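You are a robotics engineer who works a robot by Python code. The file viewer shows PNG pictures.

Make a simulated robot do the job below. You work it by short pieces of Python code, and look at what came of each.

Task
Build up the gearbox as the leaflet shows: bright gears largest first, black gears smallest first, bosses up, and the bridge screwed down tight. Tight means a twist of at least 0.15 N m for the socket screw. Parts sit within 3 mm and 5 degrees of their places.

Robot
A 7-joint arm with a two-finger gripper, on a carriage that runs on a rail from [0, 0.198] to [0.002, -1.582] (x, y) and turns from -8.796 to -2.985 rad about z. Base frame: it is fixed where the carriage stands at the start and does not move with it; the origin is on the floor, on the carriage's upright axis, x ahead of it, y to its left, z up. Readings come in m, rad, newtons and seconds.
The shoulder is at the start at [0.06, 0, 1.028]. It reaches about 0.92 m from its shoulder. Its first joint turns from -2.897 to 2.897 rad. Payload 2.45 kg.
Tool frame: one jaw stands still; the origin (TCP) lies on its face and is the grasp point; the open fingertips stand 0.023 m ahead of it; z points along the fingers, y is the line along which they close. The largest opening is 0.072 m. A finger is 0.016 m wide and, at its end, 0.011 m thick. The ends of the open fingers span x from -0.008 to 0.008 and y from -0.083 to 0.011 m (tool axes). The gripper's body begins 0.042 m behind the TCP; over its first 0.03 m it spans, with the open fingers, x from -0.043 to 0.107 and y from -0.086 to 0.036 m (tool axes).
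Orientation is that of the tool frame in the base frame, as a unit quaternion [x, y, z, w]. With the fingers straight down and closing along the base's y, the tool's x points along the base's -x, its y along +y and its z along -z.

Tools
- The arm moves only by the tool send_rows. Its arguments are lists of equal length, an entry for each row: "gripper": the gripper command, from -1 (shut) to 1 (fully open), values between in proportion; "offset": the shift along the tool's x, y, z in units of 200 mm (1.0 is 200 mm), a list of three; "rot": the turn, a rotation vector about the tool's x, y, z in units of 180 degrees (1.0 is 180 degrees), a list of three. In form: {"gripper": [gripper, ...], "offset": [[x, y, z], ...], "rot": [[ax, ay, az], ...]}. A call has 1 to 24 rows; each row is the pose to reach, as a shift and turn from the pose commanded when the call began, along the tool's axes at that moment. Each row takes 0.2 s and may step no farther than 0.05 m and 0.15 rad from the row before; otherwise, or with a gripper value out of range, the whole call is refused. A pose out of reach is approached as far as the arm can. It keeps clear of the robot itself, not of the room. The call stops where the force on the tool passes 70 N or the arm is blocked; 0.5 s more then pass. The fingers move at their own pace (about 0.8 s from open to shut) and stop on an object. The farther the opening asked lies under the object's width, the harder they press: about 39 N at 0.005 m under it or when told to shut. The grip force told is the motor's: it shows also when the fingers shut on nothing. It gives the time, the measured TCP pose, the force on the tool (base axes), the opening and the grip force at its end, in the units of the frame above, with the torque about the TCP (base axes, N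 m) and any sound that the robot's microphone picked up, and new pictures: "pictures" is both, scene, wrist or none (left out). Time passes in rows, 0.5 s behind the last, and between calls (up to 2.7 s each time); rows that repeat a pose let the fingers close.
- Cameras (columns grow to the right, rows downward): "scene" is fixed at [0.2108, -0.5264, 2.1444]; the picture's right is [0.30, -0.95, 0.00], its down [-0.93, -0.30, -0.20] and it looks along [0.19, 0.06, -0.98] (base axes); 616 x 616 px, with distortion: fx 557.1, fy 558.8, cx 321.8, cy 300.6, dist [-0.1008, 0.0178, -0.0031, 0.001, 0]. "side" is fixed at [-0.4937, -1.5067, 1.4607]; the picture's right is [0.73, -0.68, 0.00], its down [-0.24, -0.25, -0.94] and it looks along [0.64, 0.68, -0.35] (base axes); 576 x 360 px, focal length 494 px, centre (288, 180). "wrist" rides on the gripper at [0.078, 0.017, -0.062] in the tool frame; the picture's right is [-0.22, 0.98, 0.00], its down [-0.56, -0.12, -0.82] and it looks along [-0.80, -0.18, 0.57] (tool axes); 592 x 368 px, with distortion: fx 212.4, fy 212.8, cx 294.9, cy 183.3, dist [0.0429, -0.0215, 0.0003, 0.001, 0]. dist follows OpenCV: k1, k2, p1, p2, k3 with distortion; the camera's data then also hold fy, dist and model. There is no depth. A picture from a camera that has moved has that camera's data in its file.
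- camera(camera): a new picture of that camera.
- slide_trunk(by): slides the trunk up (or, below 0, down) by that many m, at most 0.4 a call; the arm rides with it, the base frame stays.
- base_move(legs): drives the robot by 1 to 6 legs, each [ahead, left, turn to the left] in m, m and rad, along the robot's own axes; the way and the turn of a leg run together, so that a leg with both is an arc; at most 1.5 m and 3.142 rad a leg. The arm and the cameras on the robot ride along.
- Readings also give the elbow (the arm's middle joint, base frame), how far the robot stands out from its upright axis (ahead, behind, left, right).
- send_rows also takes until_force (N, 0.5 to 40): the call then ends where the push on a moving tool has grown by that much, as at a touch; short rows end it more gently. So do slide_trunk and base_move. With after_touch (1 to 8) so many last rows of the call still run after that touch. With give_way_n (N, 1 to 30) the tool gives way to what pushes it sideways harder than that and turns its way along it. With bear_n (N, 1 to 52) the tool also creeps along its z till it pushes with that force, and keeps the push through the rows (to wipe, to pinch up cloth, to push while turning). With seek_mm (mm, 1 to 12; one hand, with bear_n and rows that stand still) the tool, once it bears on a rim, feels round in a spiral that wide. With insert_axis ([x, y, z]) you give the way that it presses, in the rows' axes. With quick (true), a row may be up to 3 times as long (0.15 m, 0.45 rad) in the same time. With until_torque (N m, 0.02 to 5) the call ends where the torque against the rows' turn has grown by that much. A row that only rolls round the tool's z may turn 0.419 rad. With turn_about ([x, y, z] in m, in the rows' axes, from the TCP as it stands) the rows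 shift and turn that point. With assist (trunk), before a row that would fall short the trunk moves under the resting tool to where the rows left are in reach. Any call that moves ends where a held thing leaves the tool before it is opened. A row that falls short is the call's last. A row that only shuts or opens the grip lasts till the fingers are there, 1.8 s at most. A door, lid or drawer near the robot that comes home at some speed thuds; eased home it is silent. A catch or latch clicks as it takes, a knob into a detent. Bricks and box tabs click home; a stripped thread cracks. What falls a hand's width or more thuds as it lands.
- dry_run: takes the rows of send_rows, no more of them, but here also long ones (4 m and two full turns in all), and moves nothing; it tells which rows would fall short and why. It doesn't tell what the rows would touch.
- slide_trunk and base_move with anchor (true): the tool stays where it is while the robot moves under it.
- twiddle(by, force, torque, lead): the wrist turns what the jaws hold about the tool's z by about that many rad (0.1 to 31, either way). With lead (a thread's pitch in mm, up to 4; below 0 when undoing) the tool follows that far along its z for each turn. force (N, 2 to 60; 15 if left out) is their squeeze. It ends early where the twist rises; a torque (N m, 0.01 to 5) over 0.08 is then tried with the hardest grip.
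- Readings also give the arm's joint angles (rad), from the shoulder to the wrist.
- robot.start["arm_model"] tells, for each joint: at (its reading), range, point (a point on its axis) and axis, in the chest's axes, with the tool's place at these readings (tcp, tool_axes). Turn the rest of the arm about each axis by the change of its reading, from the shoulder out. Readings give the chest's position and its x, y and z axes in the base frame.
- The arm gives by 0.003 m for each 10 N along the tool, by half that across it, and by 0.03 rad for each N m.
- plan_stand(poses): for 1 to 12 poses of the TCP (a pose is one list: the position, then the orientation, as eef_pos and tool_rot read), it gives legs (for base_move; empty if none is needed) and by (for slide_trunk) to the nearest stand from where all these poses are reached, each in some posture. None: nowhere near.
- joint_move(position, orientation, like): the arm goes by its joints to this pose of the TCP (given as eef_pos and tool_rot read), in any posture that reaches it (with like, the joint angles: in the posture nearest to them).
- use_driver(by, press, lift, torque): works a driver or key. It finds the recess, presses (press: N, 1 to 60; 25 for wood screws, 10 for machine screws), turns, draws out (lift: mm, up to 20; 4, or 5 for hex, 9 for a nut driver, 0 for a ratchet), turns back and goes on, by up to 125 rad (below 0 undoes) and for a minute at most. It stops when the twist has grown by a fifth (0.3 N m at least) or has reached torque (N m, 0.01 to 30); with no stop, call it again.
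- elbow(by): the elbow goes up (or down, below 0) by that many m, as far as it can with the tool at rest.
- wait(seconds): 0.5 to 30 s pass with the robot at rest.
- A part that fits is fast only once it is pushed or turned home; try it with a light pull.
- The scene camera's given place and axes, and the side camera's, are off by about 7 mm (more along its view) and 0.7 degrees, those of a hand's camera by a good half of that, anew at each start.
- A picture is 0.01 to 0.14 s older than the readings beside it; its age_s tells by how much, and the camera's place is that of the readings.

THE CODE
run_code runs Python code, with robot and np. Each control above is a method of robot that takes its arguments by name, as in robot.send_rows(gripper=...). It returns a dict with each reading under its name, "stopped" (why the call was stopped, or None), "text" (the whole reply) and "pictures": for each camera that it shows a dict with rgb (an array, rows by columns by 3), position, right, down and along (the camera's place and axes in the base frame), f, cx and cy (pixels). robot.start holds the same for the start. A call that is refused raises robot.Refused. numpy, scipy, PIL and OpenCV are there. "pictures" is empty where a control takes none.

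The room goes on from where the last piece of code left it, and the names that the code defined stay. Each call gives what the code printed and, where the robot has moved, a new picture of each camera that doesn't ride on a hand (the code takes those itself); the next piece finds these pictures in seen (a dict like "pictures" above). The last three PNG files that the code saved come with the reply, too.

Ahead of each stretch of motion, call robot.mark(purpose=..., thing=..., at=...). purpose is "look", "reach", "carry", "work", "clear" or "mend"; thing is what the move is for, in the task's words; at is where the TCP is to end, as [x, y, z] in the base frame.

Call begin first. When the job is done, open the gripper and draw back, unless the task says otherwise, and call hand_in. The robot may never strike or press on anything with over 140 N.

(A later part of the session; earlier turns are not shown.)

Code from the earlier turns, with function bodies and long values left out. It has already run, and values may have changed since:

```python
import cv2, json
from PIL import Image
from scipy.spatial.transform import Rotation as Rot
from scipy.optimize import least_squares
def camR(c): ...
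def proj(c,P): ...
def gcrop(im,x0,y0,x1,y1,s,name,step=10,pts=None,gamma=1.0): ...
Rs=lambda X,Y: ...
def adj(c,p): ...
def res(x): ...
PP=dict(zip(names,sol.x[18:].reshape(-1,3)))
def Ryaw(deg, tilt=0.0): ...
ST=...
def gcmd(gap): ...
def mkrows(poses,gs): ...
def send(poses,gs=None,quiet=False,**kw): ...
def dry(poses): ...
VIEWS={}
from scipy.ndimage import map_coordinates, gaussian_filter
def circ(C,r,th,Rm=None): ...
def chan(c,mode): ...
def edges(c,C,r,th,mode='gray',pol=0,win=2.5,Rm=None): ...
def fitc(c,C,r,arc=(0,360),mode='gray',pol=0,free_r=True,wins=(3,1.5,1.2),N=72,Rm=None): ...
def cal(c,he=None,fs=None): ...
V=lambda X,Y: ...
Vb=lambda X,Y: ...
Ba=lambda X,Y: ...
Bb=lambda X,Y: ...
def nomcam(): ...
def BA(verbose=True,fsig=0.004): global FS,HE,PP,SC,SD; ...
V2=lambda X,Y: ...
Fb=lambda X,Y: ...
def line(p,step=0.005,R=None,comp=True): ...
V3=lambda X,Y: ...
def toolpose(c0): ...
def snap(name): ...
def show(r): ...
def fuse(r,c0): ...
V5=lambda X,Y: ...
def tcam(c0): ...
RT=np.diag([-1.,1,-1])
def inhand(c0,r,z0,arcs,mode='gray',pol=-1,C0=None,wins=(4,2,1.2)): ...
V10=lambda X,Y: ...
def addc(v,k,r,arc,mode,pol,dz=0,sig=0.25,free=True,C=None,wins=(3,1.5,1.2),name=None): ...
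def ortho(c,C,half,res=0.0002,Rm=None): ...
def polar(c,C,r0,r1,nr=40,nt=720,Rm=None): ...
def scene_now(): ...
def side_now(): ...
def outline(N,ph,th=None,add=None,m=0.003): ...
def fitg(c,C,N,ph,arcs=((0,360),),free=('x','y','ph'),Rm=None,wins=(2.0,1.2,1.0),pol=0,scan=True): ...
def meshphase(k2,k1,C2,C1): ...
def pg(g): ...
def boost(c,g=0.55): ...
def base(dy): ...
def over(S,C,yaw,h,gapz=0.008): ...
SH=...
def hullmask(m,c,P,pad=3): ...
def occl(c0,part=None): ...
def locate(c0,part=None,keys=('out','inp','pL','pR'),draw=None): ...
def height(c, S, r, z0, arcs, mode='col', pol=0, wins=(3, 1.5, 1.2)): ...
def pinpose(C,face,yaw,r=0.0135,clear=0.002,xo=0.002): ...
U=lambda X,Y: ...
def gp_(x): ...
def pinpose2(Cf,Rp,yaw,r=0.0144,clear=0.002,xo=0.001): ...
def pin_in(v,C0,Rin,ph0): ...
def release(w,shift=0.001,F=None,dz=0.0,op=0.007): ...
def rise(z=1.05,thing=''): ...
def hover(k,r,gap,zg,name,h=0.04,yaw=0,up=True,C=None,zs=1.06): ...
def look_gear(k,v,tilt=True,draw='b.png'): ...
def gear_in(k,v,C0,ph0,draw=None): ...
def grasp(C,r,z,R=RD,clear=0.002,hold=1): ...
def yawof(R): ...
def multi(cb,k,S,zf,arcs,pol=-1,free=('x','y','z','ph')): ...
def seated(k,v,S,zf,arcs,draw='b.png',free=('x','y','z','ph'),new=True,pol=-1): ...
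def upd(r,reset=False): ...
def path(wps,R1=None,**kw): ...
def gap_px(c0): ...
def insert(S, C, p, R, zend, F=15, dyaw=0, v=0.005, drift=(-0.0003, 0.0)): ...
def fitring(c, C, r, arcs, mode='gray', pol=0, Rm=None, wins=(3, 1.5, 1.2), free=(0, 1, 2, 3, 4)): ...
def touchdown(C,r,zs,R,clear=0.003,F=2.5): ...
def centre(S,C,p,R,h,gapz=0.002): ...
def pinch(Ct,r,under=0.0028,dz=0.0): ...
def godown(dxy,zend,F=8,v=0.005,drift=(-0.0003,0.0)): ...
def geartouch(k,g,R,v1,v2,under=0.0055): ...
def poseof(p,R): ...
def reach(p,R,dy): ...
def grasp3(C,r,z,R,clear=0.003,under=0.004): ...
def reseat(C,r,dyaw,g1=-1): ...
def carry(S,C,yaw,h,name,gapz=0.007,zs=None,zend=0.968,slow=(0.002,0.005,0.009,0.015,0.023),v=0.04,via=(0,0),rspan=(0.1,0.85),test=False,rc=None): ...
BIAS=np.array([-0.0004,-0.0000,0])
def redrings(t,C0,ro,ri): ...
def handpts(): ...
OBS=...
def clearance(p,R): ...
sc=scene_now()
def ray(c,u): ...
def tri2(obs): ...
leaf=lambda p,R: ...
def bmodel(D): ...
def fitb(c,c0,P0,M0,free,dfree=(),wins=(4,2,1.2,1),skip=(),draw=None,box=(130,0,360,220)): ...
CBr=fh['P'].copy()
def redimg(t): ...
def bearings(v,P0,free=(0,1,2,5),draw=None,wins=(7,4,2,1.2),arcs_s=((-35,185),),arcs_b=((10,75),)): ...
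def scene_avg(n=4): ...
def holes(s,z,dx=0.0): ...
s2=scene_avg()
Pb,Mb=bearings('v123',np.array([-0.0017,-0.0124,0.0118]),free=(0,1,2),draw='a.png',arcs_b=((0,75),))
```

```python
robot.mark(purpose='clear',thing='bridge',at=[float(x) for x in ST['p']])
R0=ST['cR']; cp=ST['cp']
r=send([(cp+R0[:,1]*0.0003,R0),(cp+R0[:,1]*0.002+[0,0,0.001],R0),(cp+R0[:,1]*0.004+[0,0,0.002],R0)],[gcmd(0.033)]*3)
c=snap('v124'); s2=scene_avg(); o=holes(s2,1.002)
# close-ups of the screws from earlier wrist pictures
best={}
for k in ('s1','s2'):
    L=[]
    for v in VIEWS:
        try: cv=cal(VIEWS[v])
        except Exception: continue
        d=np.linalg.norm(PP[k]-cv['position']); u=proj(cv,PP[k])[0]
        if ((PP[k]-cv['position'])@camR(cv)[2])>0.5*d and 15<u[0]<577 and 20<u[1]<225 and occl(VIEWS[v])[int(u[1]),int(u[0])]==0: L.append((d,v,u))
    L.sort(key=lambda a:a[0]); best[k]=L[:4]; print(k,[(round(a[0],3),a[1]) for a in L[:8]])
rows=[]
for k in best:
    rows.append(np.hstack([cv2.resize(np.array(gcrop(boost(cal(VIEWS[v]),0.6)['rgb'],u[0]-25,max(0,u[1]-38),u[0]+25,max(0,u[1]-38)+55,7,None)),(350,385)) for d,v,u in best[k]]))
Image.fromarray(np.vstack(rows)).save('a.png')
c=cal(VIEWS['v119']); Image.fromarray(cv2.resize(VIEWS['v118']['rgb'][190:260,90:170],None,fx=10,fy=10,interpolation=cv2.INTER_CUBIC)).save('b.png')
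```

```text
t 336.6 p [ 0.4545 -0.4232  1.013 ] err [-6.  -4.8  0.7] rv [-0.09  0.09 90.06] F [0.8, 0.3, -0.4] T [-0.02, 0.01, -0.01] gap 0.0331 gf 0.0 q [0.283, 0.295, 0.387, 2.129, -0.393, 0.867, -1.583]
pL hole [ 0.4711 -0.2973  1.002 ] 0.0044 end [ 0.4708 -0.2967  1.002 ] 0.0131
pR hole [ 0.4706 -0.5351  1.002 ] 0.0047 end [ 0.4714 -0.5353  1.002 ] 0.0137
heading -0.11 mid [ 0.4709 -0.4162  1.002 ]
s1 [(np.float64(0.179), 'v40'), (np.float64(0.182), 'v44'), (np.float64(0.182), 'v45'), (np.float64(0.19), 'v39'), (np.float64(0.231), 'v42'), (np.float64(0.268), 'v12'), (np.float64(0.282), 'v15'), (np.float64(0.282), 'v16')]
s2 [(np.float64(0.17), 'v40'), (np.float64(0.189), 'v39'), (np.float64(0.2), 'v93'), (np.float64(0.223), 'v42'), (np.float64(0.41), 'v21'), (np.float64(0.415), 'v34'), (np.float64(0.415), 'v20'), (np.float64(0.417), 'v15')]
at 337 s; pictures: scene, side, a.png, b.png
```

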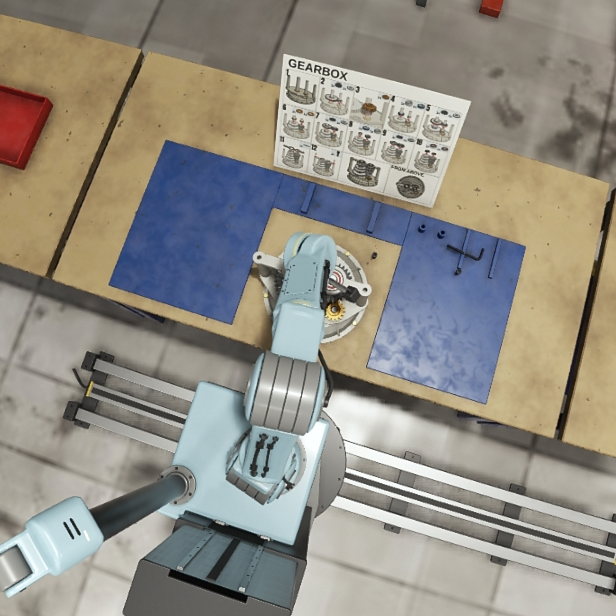

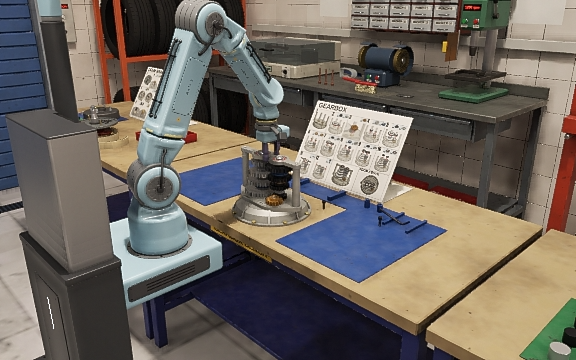

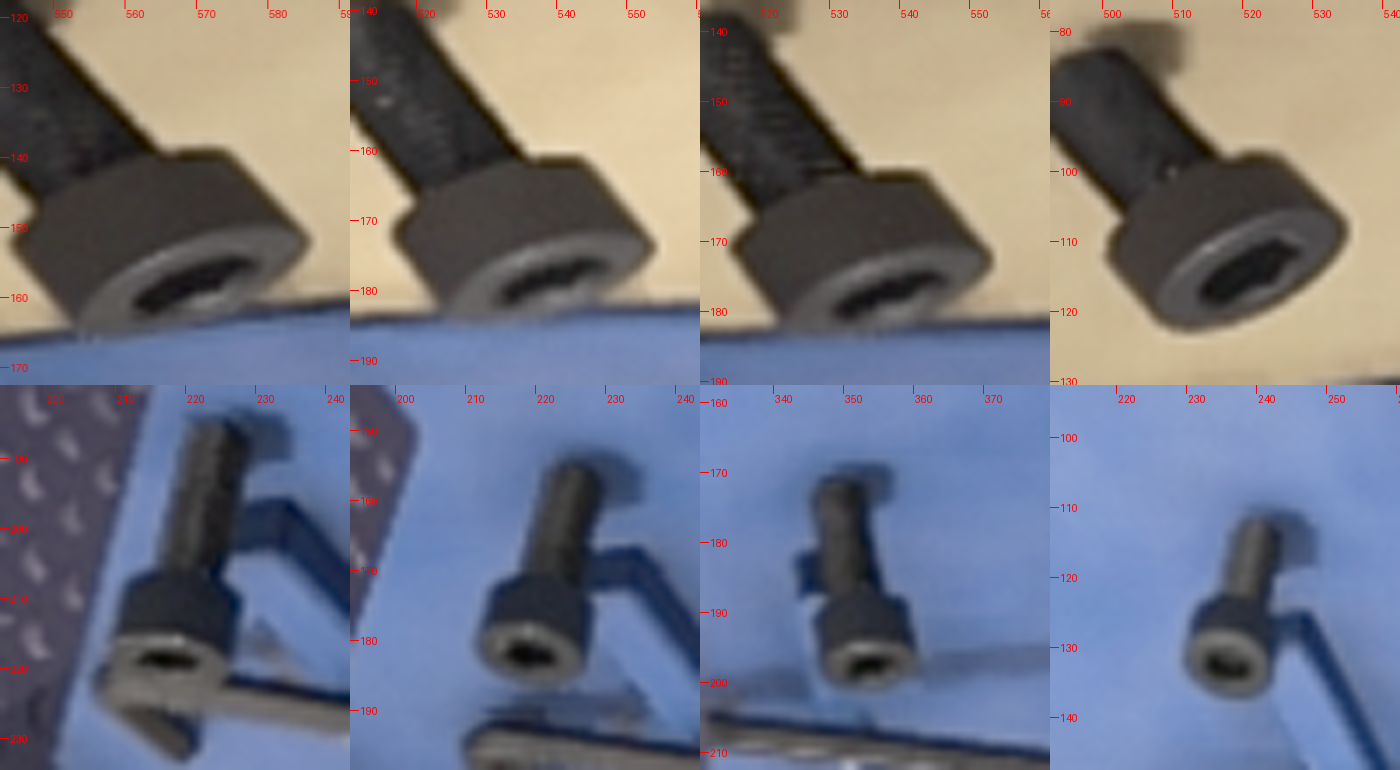

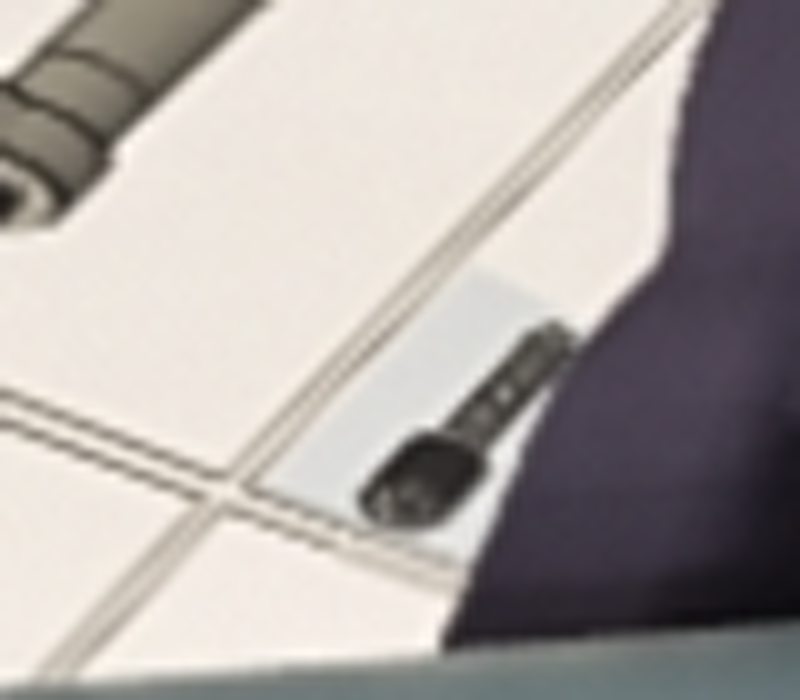

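```python
th=np.linspace(0,2*np.pi,40,endpoint=False)
for k,vs in (('s1',('v40','v44','v39','v42')),('s2',('v40','v39','v93','v42'))):
    obs=[]
    for v in vs:
        cv=boost(cal(VIEWS[v]),0.6); f=fitc(cv,PP[k],0.0065,[(0,360)],'gray',0,wins=(2.5,1.5,1.2)); print(k,v,f['C'],round(f['r'],4),round(f['rms'],2)); obs.append((cv,f['uv']))
    print(k,'tri',tri2(obs))
def drawscrew(cv,C,rh=0.0065,hh=0.008,rs=0.004,L=0.021,Rm=None):
    M=np.eye(3) if Rm is None else Rm; z=M[:,2]
    return np.vstack([proj(cv,circ(C,rh,th,Rm)),proj(cv,circ(C-z*hh,rh,th,Rm)),proj(cv,circ(C-z*(hh+L),rs,th[::2],Rm))])
ims=[]
for k,v in (('s1','v39'),('s1','v44'),('s2','v40')):
    cv=boost(cal(VIEWS[v]),0.6); f=fitc(cv,PP[k],0.0065,[(0,360)],'gray',0,wins=(2.5,1.5,1.2)); P=drawscrew(cv,f['C']); u=(P.min(0)+P.max(0))/2
    ims.append(cv2.resize(np.array(gcrop(cv['rgb'],u[0]-32,u[1]-32,u[0]+32,u[1]+32,8,None,pts=P)),(512,512)))
Image.fromarray(np.hstack(ims)).save('a.png')
```

```text
s1 v40 [ 0.5992 -0.5322  0.8477] 0.0066 0.18
s1 v44 [ 0.5983 -0.5318  0.8477] 0.0065 0.19
s1 v39 [ 0.5976 -0.532   0.8477] 0.0065 0.17
s1 v42 [ 0.5989 -0.5333  0.8477] 0.0064 0.08
s1 tri [ 0.5977 -0.5332  0.8483]
s2 v40 [ 0.6177 -0.74    0.8534] 0.0065 0.19
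s2 v39 [ 0.6168 -0.7384  0.8534] 0.0064 0.16
s2 v93 [ 0.6184 -0.7402  0.8534] 0.0063 0.2
s2 v42 [ 0.6184 -0.7401  0.8534] 0.0064 0.06
s2 tri [ 0.6186 -0.7401  0.8528]
at 337 s; pictures: a.png
```

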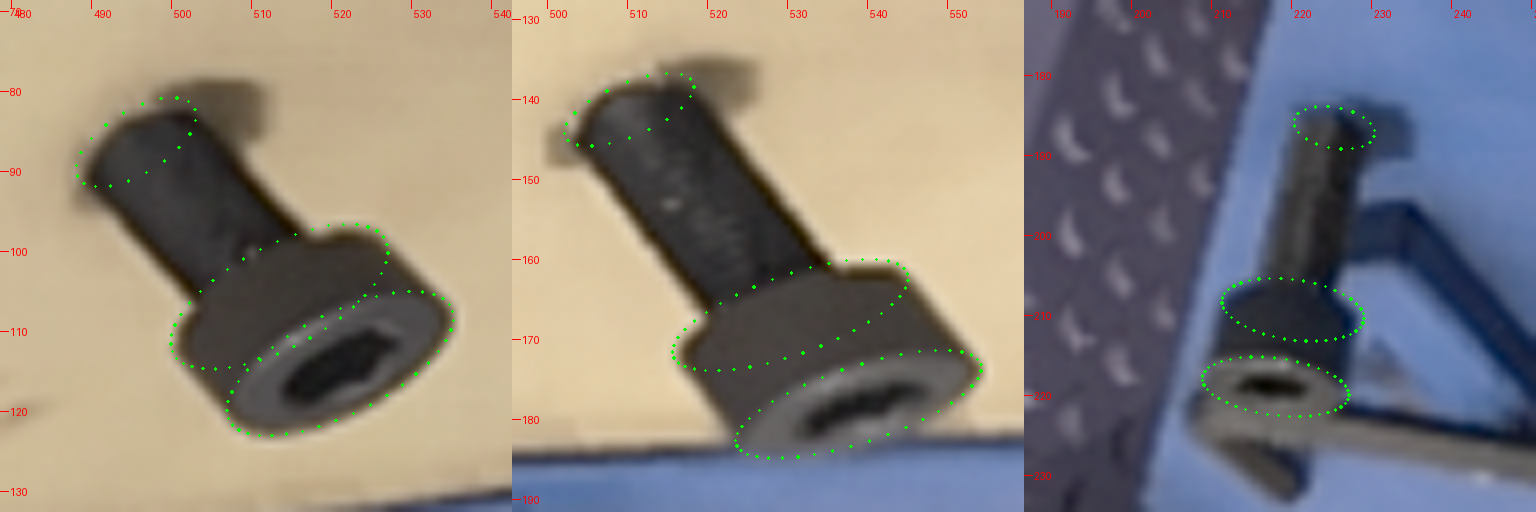

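```python
s=scene_avg(4); sd=side_now()
Image.fromarray(s['rgb']).resize((1232,1232),Image.BICUBIC).save('a.png')
print(proj(s,[[0.598,-0.533,0.848],[0.618,-0.740,0.853]]),proj(sd,[[0.598,-0.533,0.848],[0.618,-0.740,0.853]]))
u=proj(s,[[0.608,-0.635,0.85]])[0]
gcrop(s['rgb'],u[0]-90,u[1]-70,u[0]+90,u[1]+50,7,'b.png')
Image.fromarray(sd['rgb']).resize((1152,720),Image.BICUBIC).save('c.png')
print(SH, BIAS); print(OBS)
```

```text
[[374.0981 253.7695]
 [458.3558 270.4866]] [[323.4469 200.3847]
 [379.937  216.7846]]
{'out': array([ 0.4715, -0.3837,  1.0065]), 'inp': array([ 0.4715, -0.4619,  1.0065]), 'pL': array([ 0.4712, -0.2977,  0.9902]), 'pR': array([ 0.4714, -0.5349,  0.9902]), 'stub': array([ 0.4311, -0.4812,  0.891 ])} [-0.0004 -0.      0.    ]
{'pR': (0.4714, -0.5349, 0.011, 0.99), 'pL': (0.4712, -0.2977, 0.011, 0.99), 'pin': (0.431, -0.4813, 0.027, 0.893), 'B4': (0.4715, -0.4619, 0.045, 0.989), 'G1': (0.4715, -0.3837, 0.06, 0.92), 'inp': (0.4715, -0.4619, 0.023, 1.007), 'out': (0.4715, -0.3837, 0.026, 1.007)}
at 337 s; pictures: a.png, b.png, c.png
```

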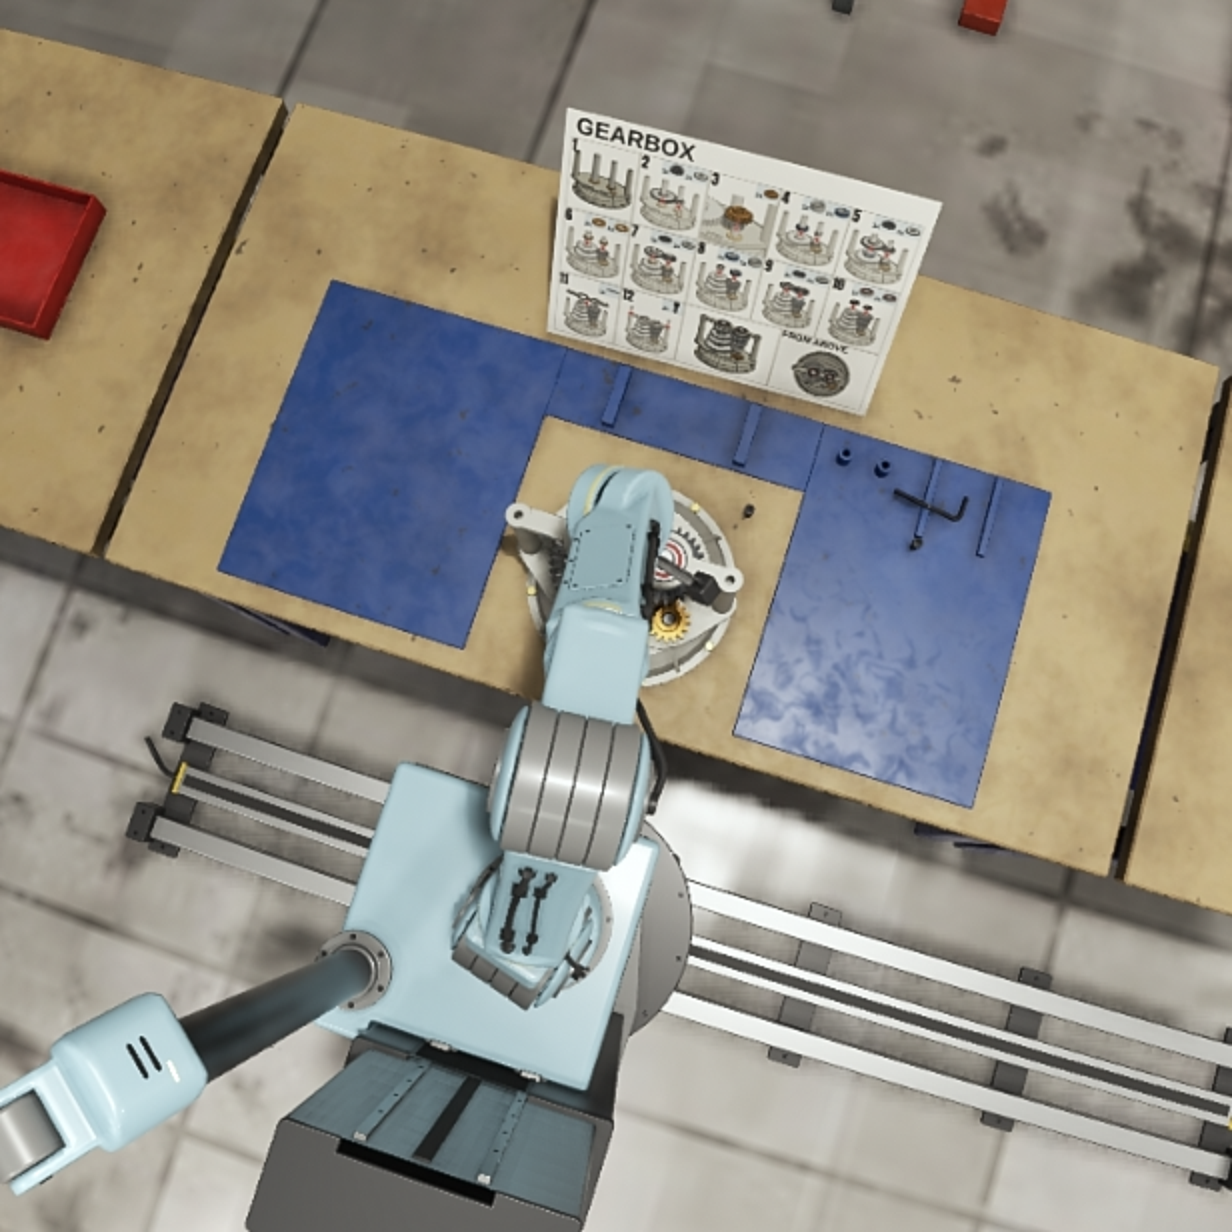

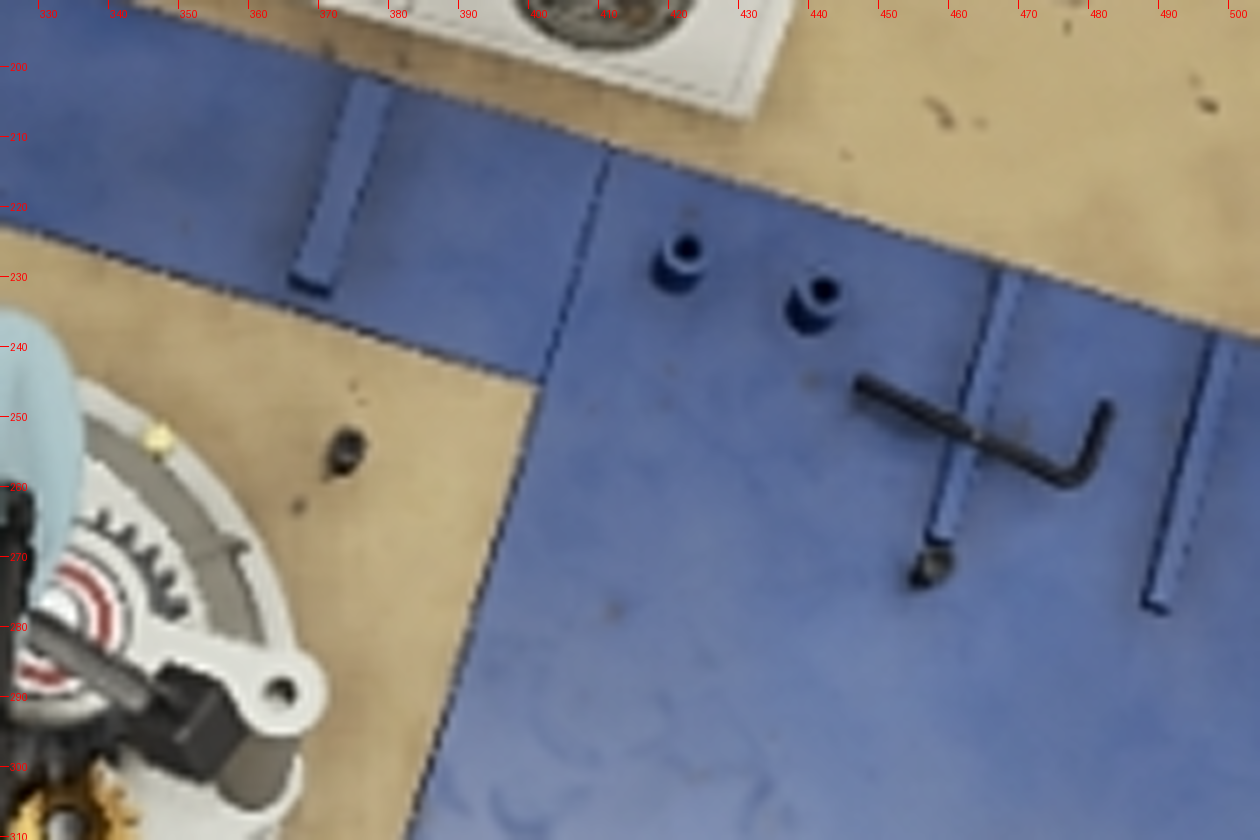

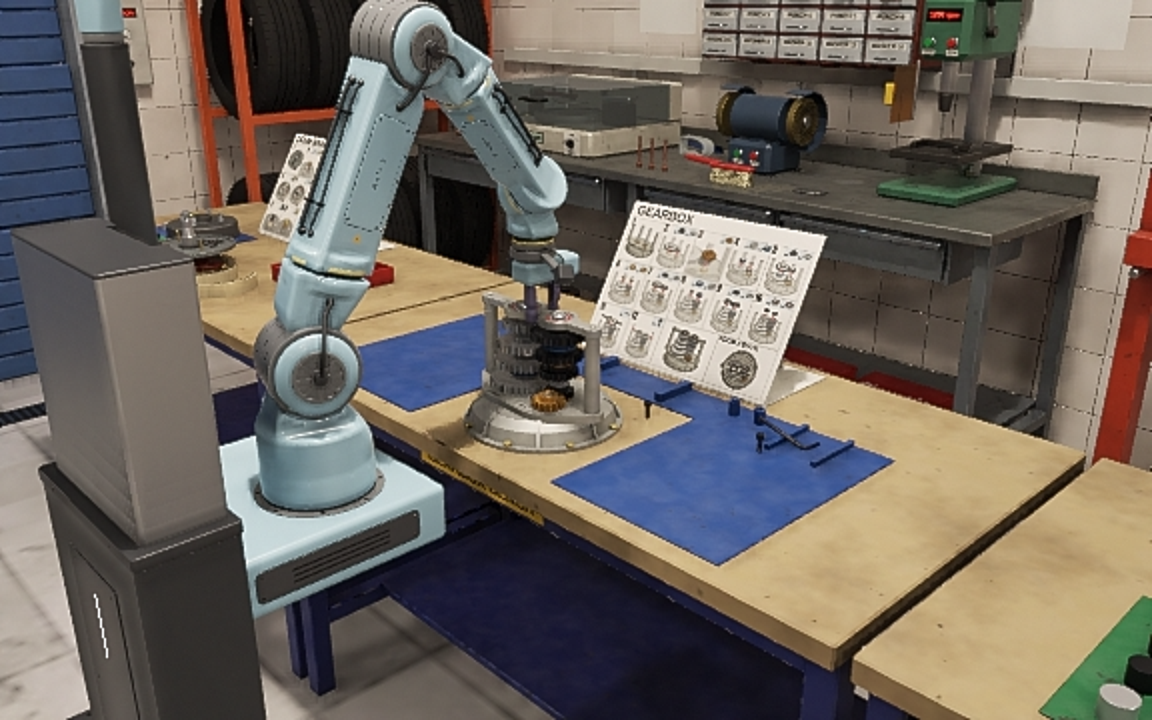

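```python
S1=np.array([0.598,-0.533,0.848]); S2=np.array([0.618,-0.740,0.853])
print(clearance(np.array([0.5875,-0.533,0.865]),Ryaw(90)))
print(robot.dry_run(**mkrows([(np.array([0.46,-0.42,1.06]),ST['cR']),(np.array([0.5935,-0.528,1.04]),ST['cR']),(np.array([0.5935,-0.528,0.865]),ST['cR'])],[0,0,0]))['text'])
r=hover(None,0.0065,0.026,0.8655,'socket screw',h=0.032,yaw=90,C=S1); assert not r['stopped']
c=snap('v126'); 
u=proj(c,S1)[0]; print(u)
Image.fromarray(c['rgb']).resize((1184,736),Image.BICUBIC).save('a.png')
gcrop(c['rgb'],u[0]-50,u[1]-45,u[0]+50,u[1]+55,9,'b.png',pts=drawscrew(c,S1),gamma=0.6)
```

```text
{'pR': 0.061, 'pL': 0.197, 'pin': 0.095, 'B4': 0.04, 'G1': 0.073, 'inp': 0.061, 'out': 0.107}
every row is in reach
t 339.1 p [ 0.5881 -0.5345  0.8977] err [-6.  -5.3  1.3] rv [-0.01  0.05 90.01] F [0.2, -0.2, -0.8] T [0.03, -0.03, -0.03] gap 0.0263 gf 0.1 q [0.363, 0.749, 0.271, 1.723, -0.501, 0.826, -1.724]
[276.4981  97.8237]
at 339 s; pictures: scene, side, a.png, b.png
```

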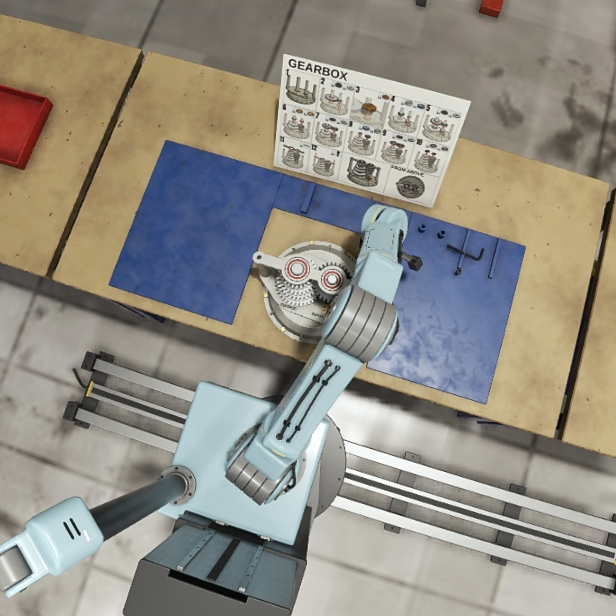

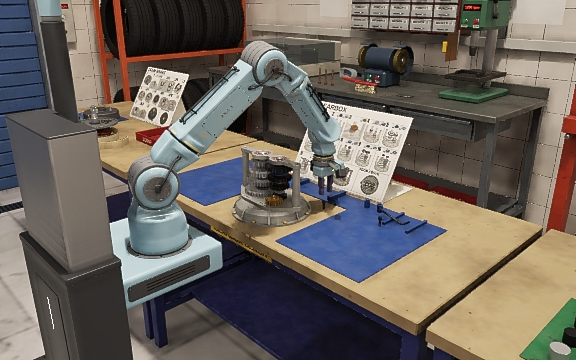

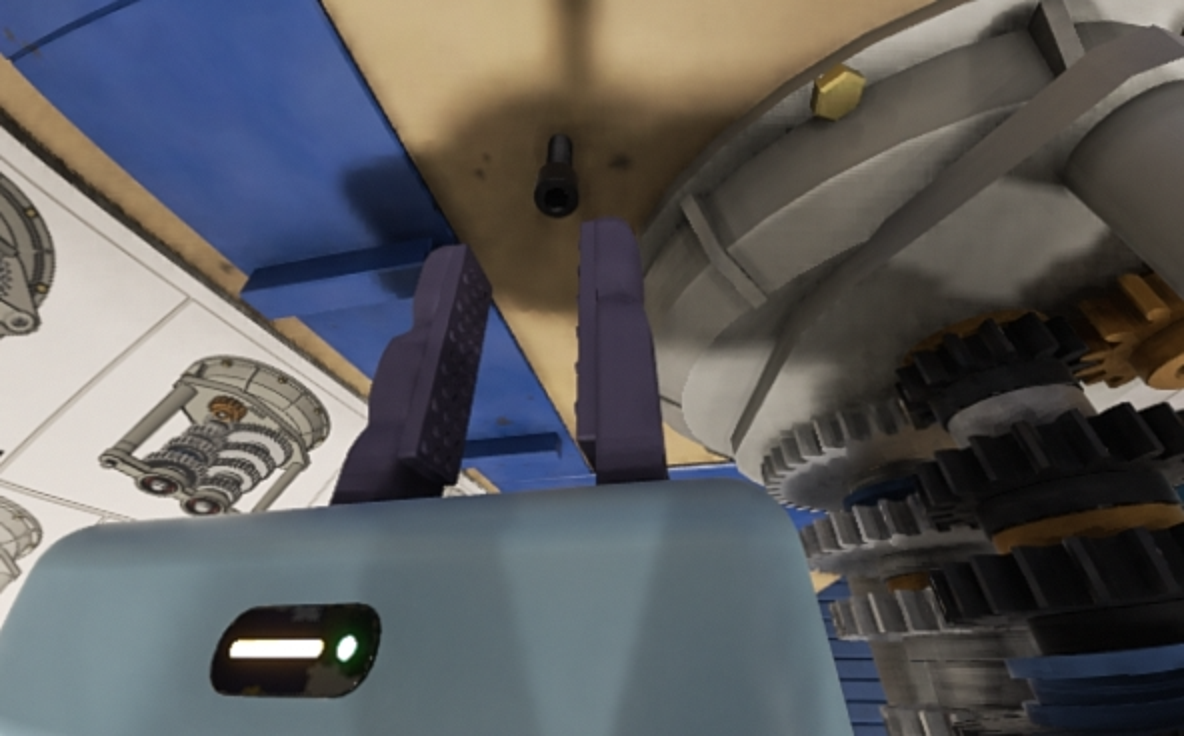

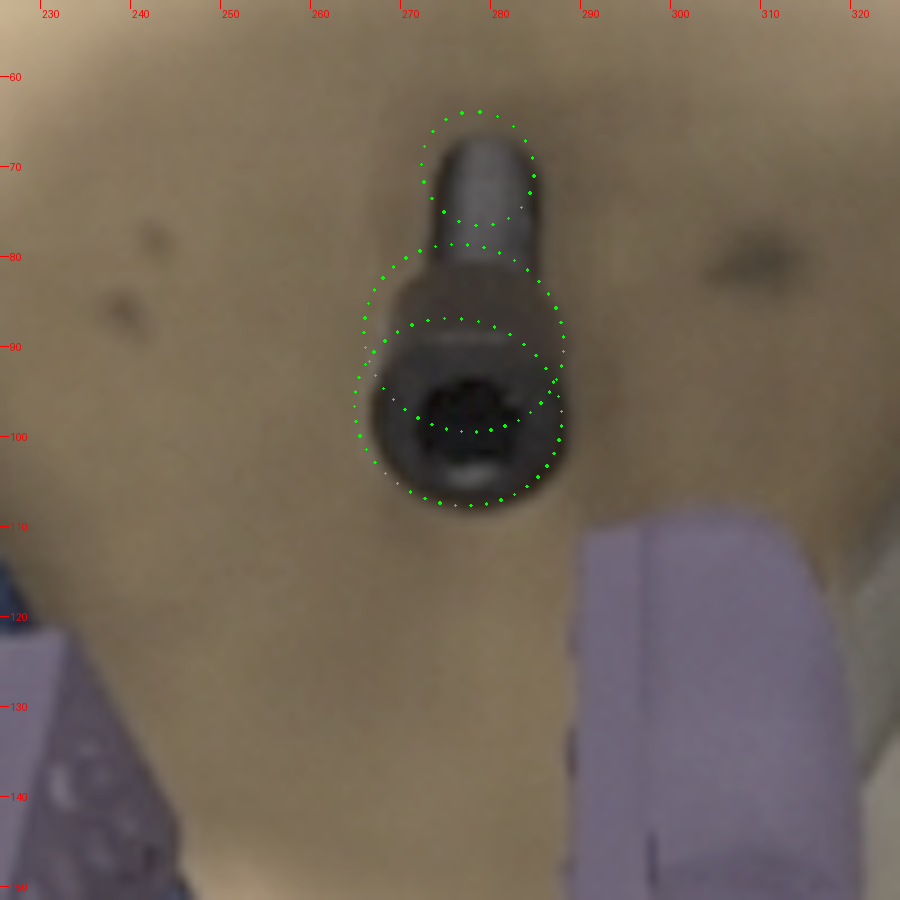

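```python
from scipy.spatial import ConvexHull
def sil(cv,C,rh,hh,rs,L,Rm=None,n=90):
    M=np.eye(3) if Rm is None else Rm; z=M[:,2]; t=np.linspace(0,2*np.pi,n,endpoint=False)
    A=np.vstack([proj(cv,circ(C,rh,t,Rm)),proj(cv,circ(C-z*hh,rh,t,Rm))])
    B=np.vstack([proj(cv,circ(C-z*hh,rs,t,Rm)),proj(cv,circ(C-z*(hh+L),rs,t,Rm))])
    return [P[ConvexHull(P).vertices] for P in (A,B)]
def sdist(H,E):
    a=H; b=np.roll(H,-1,0); t=b-a; t/=np.linalg.norm(t,axis=1,keepdims=True); n=np.c_[t[:,1],-t[:,0]]
    return (((E[:,None]-a[None])*n[None]).sum(-1)).max(1)
def outline(Hs,step=0.8):
    P=[];N=[];K=[]
    for k,H in enumerate(Hs):
        Hc=np.vstack([H,H[:1]]); s=np.r_[0,np.cumsum(np.linalg.norm(np.diff(Hc,axis=0),axis=1))]; q=np.arange(0,s[-1],step)
        f=lambda q:np.c_[np.interp(q%s[-1],s,Hc[:,0]),np.interp(q%s[-1],s,Hc[:,1])]
        p=f(q); t=f(q+0.4)-f(q-0.4); t/=np.linalg.norm(t,axis=1,keepdims=True); n=np.c_[t[:,1],-t[:,0]]
        ok=sdist(Hs[1-k],p)>1.0; P.append(p[ok]);N.append(n[ok]);K.append(np.full(ok.sum(),k))
    return np.vstack(P),np.vstack(N),np.concatenate(K)
def fitscrew(cv,x0,free,Rm=None,keep=None,wins=(3,1.5,1.2),gmin=8):
    # x: C(3) of head top, rh,hh,rs,L, tilt x, tilt y (as m at 20 mm)
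    x=np.array(x0,float); M0=np.eye(3) if Rm is None else Rm; im=cv['rgb'].astype(float)
    G=lambda x:sil(cv,x[:3],*x[3:7],M0@Rot.from_rotvec([x[7]/0.02,x[8]/0.02,0]).as_matrix())
    for win in wins:
        p,n,K=outline(G(x)); s=np.arange(-win-0.5,win+0.51,0.125)
        X=p[:,None,0]+n[:,None,0]*s; Y=p[:,None,1]+n[:,None,1]*s
        V=np.stack([map_coordinates(im[...,k],[Y,X],order=3,mode='nearest') for k in range(3)],-1).mean(-1); g=V[:,8:]-V[:,:-8]
        ss=s[4:-4]; k=g.argmax(1); ok=(k>0)&(k<len(ss)-1)&(g.max(1)>gmin); e=p+n*ss[k][:,None]
        if keep is not None: ok&=keep(e,K)
        e,K=e[ok],K[ok]
        def f(y):
            xx=x.copy(); xx[free]=y; H=G(xx); return np.r_[sdist(H[0],e[K==0]),sdist(H[1],e[K==1])]
        so=least_squares(f,x[free],x_scale=1e-3,diff_step=None,loss='cauchy',f_scale=0.3); x[free]=so.x
    return x,float(np.median(np.abs(so.fun))),e,outline(G(x))[0]
for zt in (0.845,0.848,0.851):
    x,rms,e,o=fitscrew(c,[0.597,-0.532,zt,0.0063,0.008,0.004,0.020,0,0],[0,1,3,4,5,6])
    print((x*1000).round(2),rms,len(e),'tip z',x[2]-x[4]-x[6])
x,rms,e,o=fitscrew(c,[0.597,-0.532,0.848,0.0063,0.008,0.004,0.020,0,0],[0,1,3,4,5,6])
gcrop(c['rgb'],u[0]-50,u[1]-45,u[0]+50,u[1]+55,9,'b.png',pts=o,gamma=0.6)
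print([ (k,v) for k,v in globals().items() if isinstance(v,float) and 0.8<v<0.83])
for k,v in VIEWS.items():
    cv=cal(v); d=S1-cv['position']; 
    if d@cv['along']>0.6*np.linalg.norm(d):
        uu=proj(cv,S1)[0]
        if 10<uu[0]<582 and 10<uu[1]<240 and np.linalg.norm(d)<0.3: print(k,uu.round(0),np.linalg.norm(d).round(3),cv['position'].round(3))
```

```text
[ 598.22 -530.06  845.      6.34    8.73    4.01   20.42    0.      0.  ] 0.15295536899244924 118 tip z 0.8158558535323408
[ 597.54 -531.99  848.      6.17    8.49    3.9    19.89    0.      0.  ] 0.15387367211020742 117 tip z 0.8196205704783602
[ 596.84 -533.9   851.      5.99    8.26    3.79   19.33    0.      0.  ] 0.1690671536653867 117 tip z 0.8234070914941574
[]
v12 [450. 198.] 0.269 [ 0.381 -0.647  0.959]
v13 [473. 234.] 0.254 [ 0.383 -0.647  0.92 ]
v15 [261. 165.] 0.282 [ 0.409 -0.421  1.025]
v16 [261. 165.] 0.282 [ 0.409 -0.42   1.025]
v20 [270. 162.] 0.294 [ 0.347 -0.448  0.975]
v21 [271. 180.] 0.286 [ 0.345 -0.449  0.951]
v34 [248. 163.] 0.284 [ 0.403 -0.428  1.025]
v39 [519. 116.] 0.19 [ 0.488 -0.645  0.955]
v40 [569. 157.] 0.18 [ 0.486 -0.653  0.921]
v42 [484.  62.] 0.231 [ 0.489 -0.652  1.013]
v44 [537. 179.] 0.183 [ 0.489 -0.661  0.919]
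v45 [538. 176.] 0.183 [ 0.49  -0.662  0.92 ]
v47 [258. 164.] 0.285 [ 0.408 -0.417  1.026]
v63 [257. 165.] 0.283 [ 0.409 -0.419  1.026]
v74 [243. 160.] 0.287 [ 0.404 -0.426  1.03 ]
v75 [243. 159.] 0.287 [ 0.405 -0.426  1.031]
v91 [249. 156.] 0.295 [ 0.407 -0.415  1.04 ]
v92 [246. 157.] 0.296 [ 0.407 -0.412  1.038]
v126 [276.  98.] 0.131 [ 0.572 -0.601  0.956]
at 339 s; pictures: b.png
```

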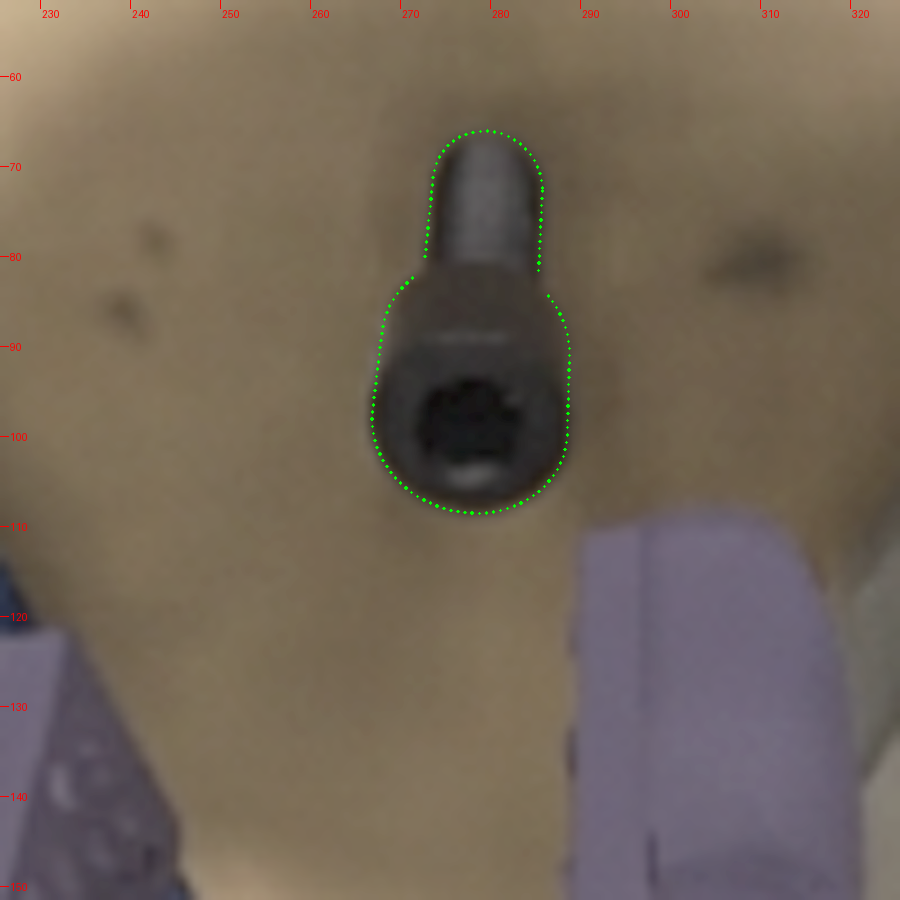

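```python
X1=x.copy(); RH=0.0063
ST['ep']=ST['p']-ST['cp']; R=Ryaw(90)
p=np.array([X1[0],X1[1],0.865])+R[:,1]*(RH+0.0035)
robot.mark(purpose='reach',thing='socket screw',at=[float(v) for v in p])
ps=path([p+[0,0,0.02],p],R,rc=0.008,acc=0.006,vend=0.004,v=0.015,rspan=(0,0.6))
r=send(ps); assert not r['stopped']
c=snap('v127')
for zt in (0.846,0.848,0.850):
    x,rms,e,o=fitscrew(c,[X1[0],X1[1]-(zt-0.848)*0.63,zt,*X1[3:]],[0,1,3,4,5,6])
    print((x*1000).round(2),rms,len(e),'tip z',x[2]-x[4]-x[6], 'tool',(ST['R'].T@(x[:3]-ST['p'])*1000).round(2))
u=proj(c,X1[:3])[0]
x,rms,e,o=fitscrew(c,X1,[0,1,3,4,5,6])
gcrop(c['rgb'],u[0]-50,u[1]-60,u[0]+50,u[1]+40,9,'b.png',pts=o,gamma=0.6)
```

```text
t 340.6 p [ 0.5863 -0.5333  0.8651] err [-7.4 -6.6  1.4] rv [-0.1   0.   90.02] F [-0.1, 0.6, -0.2] T [-0.01, 0.03, -0.04] gap 0.0263 gf 0.1 q [0.351, 0.801, 0.253, 1.738, -0.503, 0.744, -1.681]
[ 597.34 -530.23  846.      6.44    8.26    4.11   20.03    0.      0.  ] 0.07667169183341603 148 tip z 0.817705896482925 tool [ -3.06 -11.03  19.08]
[ 596.65 -532.01  848.      6.27    8.07    4.     19.53    0.      0.  ] 0.0860798152494215 150 tip z 0.8204020191182094 tool [ -1.27 -10.35  17.08]
[ 595.97 -533.82  850.      6.1     7.86    3.9    18.98    0.      0.  ] 0.0868445917878204 148 tip z 0.8231585322232918 tool [ 0.53 -9.67 15.08]
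at 341 s; pictures: scene, side, b.png
```

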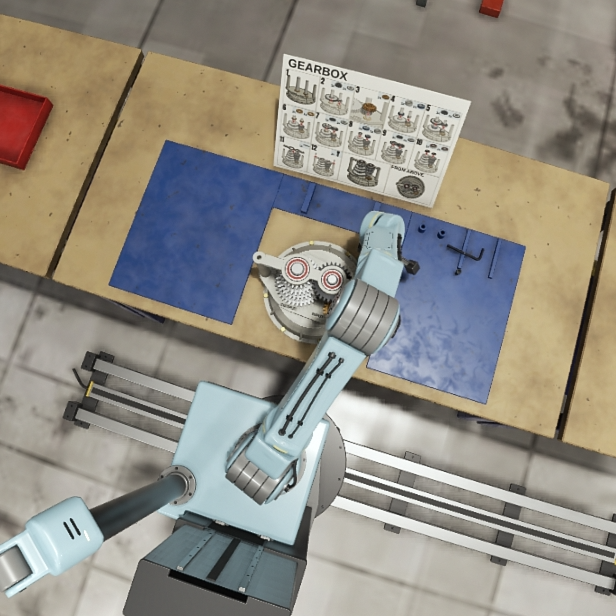

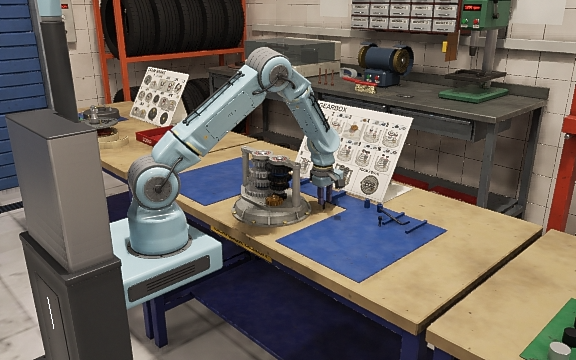

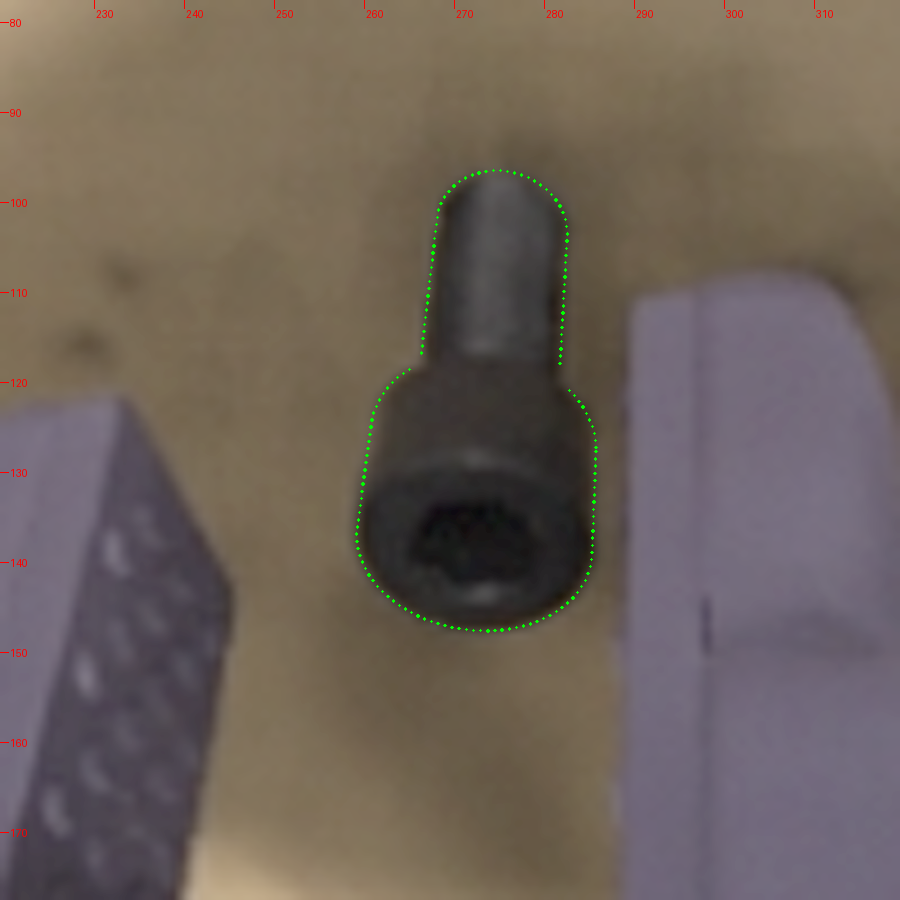

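```python
r=pinch([-0.0020,-0.0106],0.0064,under=0.0033,dz=0.0005); assert not r['stopped']
c=snap('v128'); ct=tcam(VIEWS['v128'])
for zt in (0.016,0.0175,0.019):
    x,rms,e,o=fitscrew(ct,[-0.0005-(zt-0.0175)*0.9,-0.0064,zt,0.0063,0.008,0.004,0.0196,0,0],[0,1,4,5,6,7],Rm=RT,keep=lambda e,K:(K==1)|(e[:,1]>143)|(e[:,1]<119))
    print((x*1000).round(2),rms,len(e))
x,rms,e,o=fitscrew(ct,[-0.0005,-0.0064,0.0175,0.0063,0.008,0.004,0.0196,0,0],[0,1,4,5,6,7],Rm=RT,keep=lambda e,K:(K==1)|(e[:,1]>143)|(e[:,1]<119))
gcrop(c['rgb'],230,75,330,175,9,'b.png',pts=o,gamma=0.6)
```

```text
t 342.1 p [ 0.5904 -0.5317  0.8647] err [-7.2 -7.1  1.6] rv [-0.09  0.05 90.07] F [-0.16, -0.08, -0.12] T [0.02, 0.02, -0.03] gap 0.0125 gf 20.2 q [0.344, 0.81, 0.253, 1.723, -0.504, 0.754, -1.681]
[ 0.06 -7.14 16.    6.3   8.4   3.98 19.46 -0.02  0.  ] 0.07080030131408507 89
[-1.42 -7.62 17.5   6.3   9.03  4.07 19.58 -0.04  0.  ] 0.07207104758708549 89
[-2.9  -8.06 19.    6.3   9.79  4.15 19.57 -0.09  0.  ] 0.072989502595036 91
at 342 s; pictures: scene, side, b.png
```

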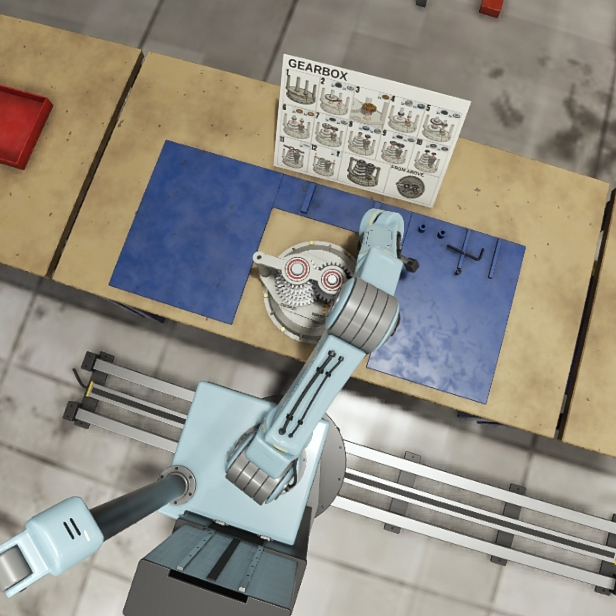

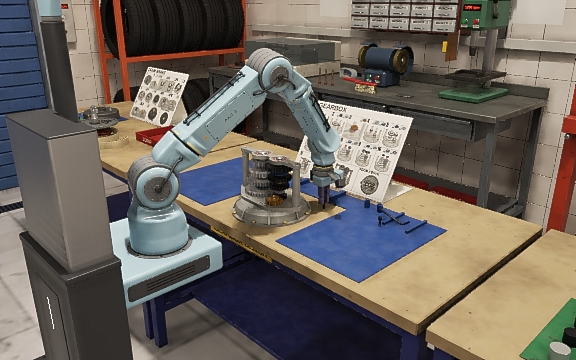

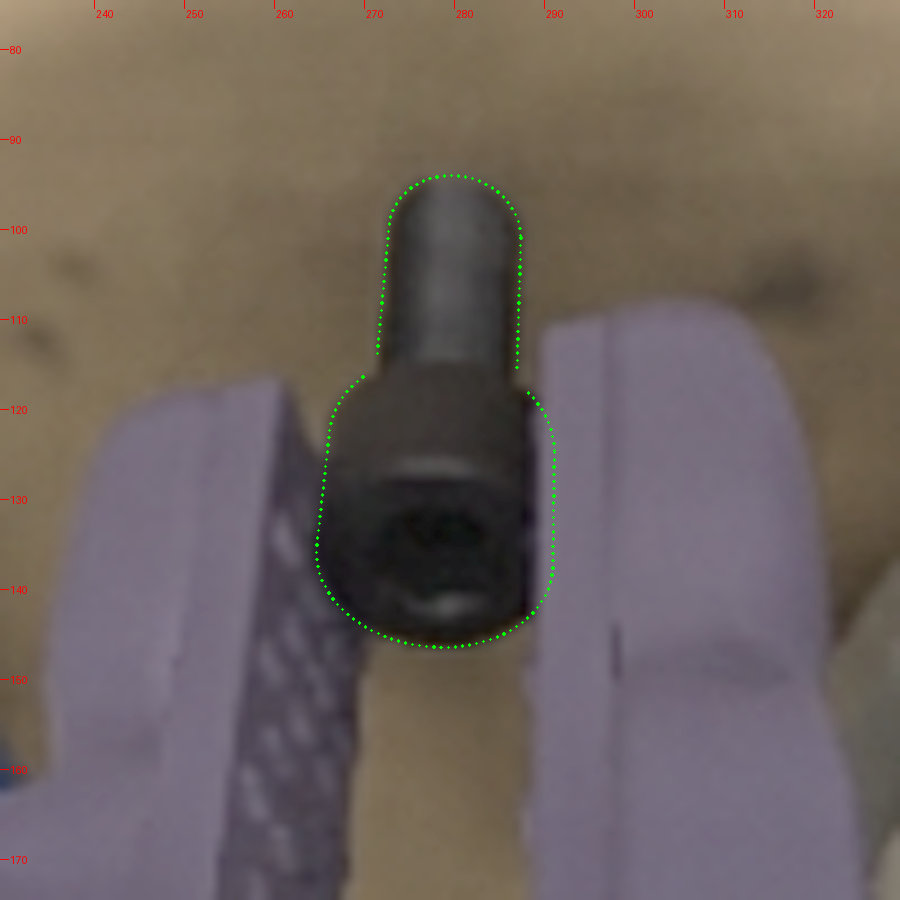

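```python
HR=np.array([0.4714,-0.5349,1.002]); HL=np.array([0.4712,-0.2977,1.002])
CS=np.array([-0.0005,-0.0068,0.0168])
r=carry(HR,CS,90,0.028,'socket screw',gapz=0.006,zend=1.036,slow=(0.003,0.009,0.02),rc=0.09); assert not r['stopped']
c=snap('v129'); ct=tcam(VIEWS['v129'])
Image.fromarray(c['rgb']).resize((1184,736),Image.BICUBIC).save('a.png')
gcrop(c['rgb'],230,60,330,160,9,'b.png',pts=proj(c,circ(HR,0.0045,th)),gamma=0.7)
```

```text
15 rows; every row is in reach
t 345.4 p [ 0.4636 -0.5343  1.0539] err [-7.7 -5.2  2.5] rv [ 0.12 -0.14 90.05] F [0.5, 0.4, 0.6] T [0.03, 0.03, -0.01] gap 0.0125 gf 20.0 q [0.527, 0.269, 0.351, 2.007, -0.387, 1.035, -1.963]
at 345 s; pictures: scene, side, a.png, b.png
```

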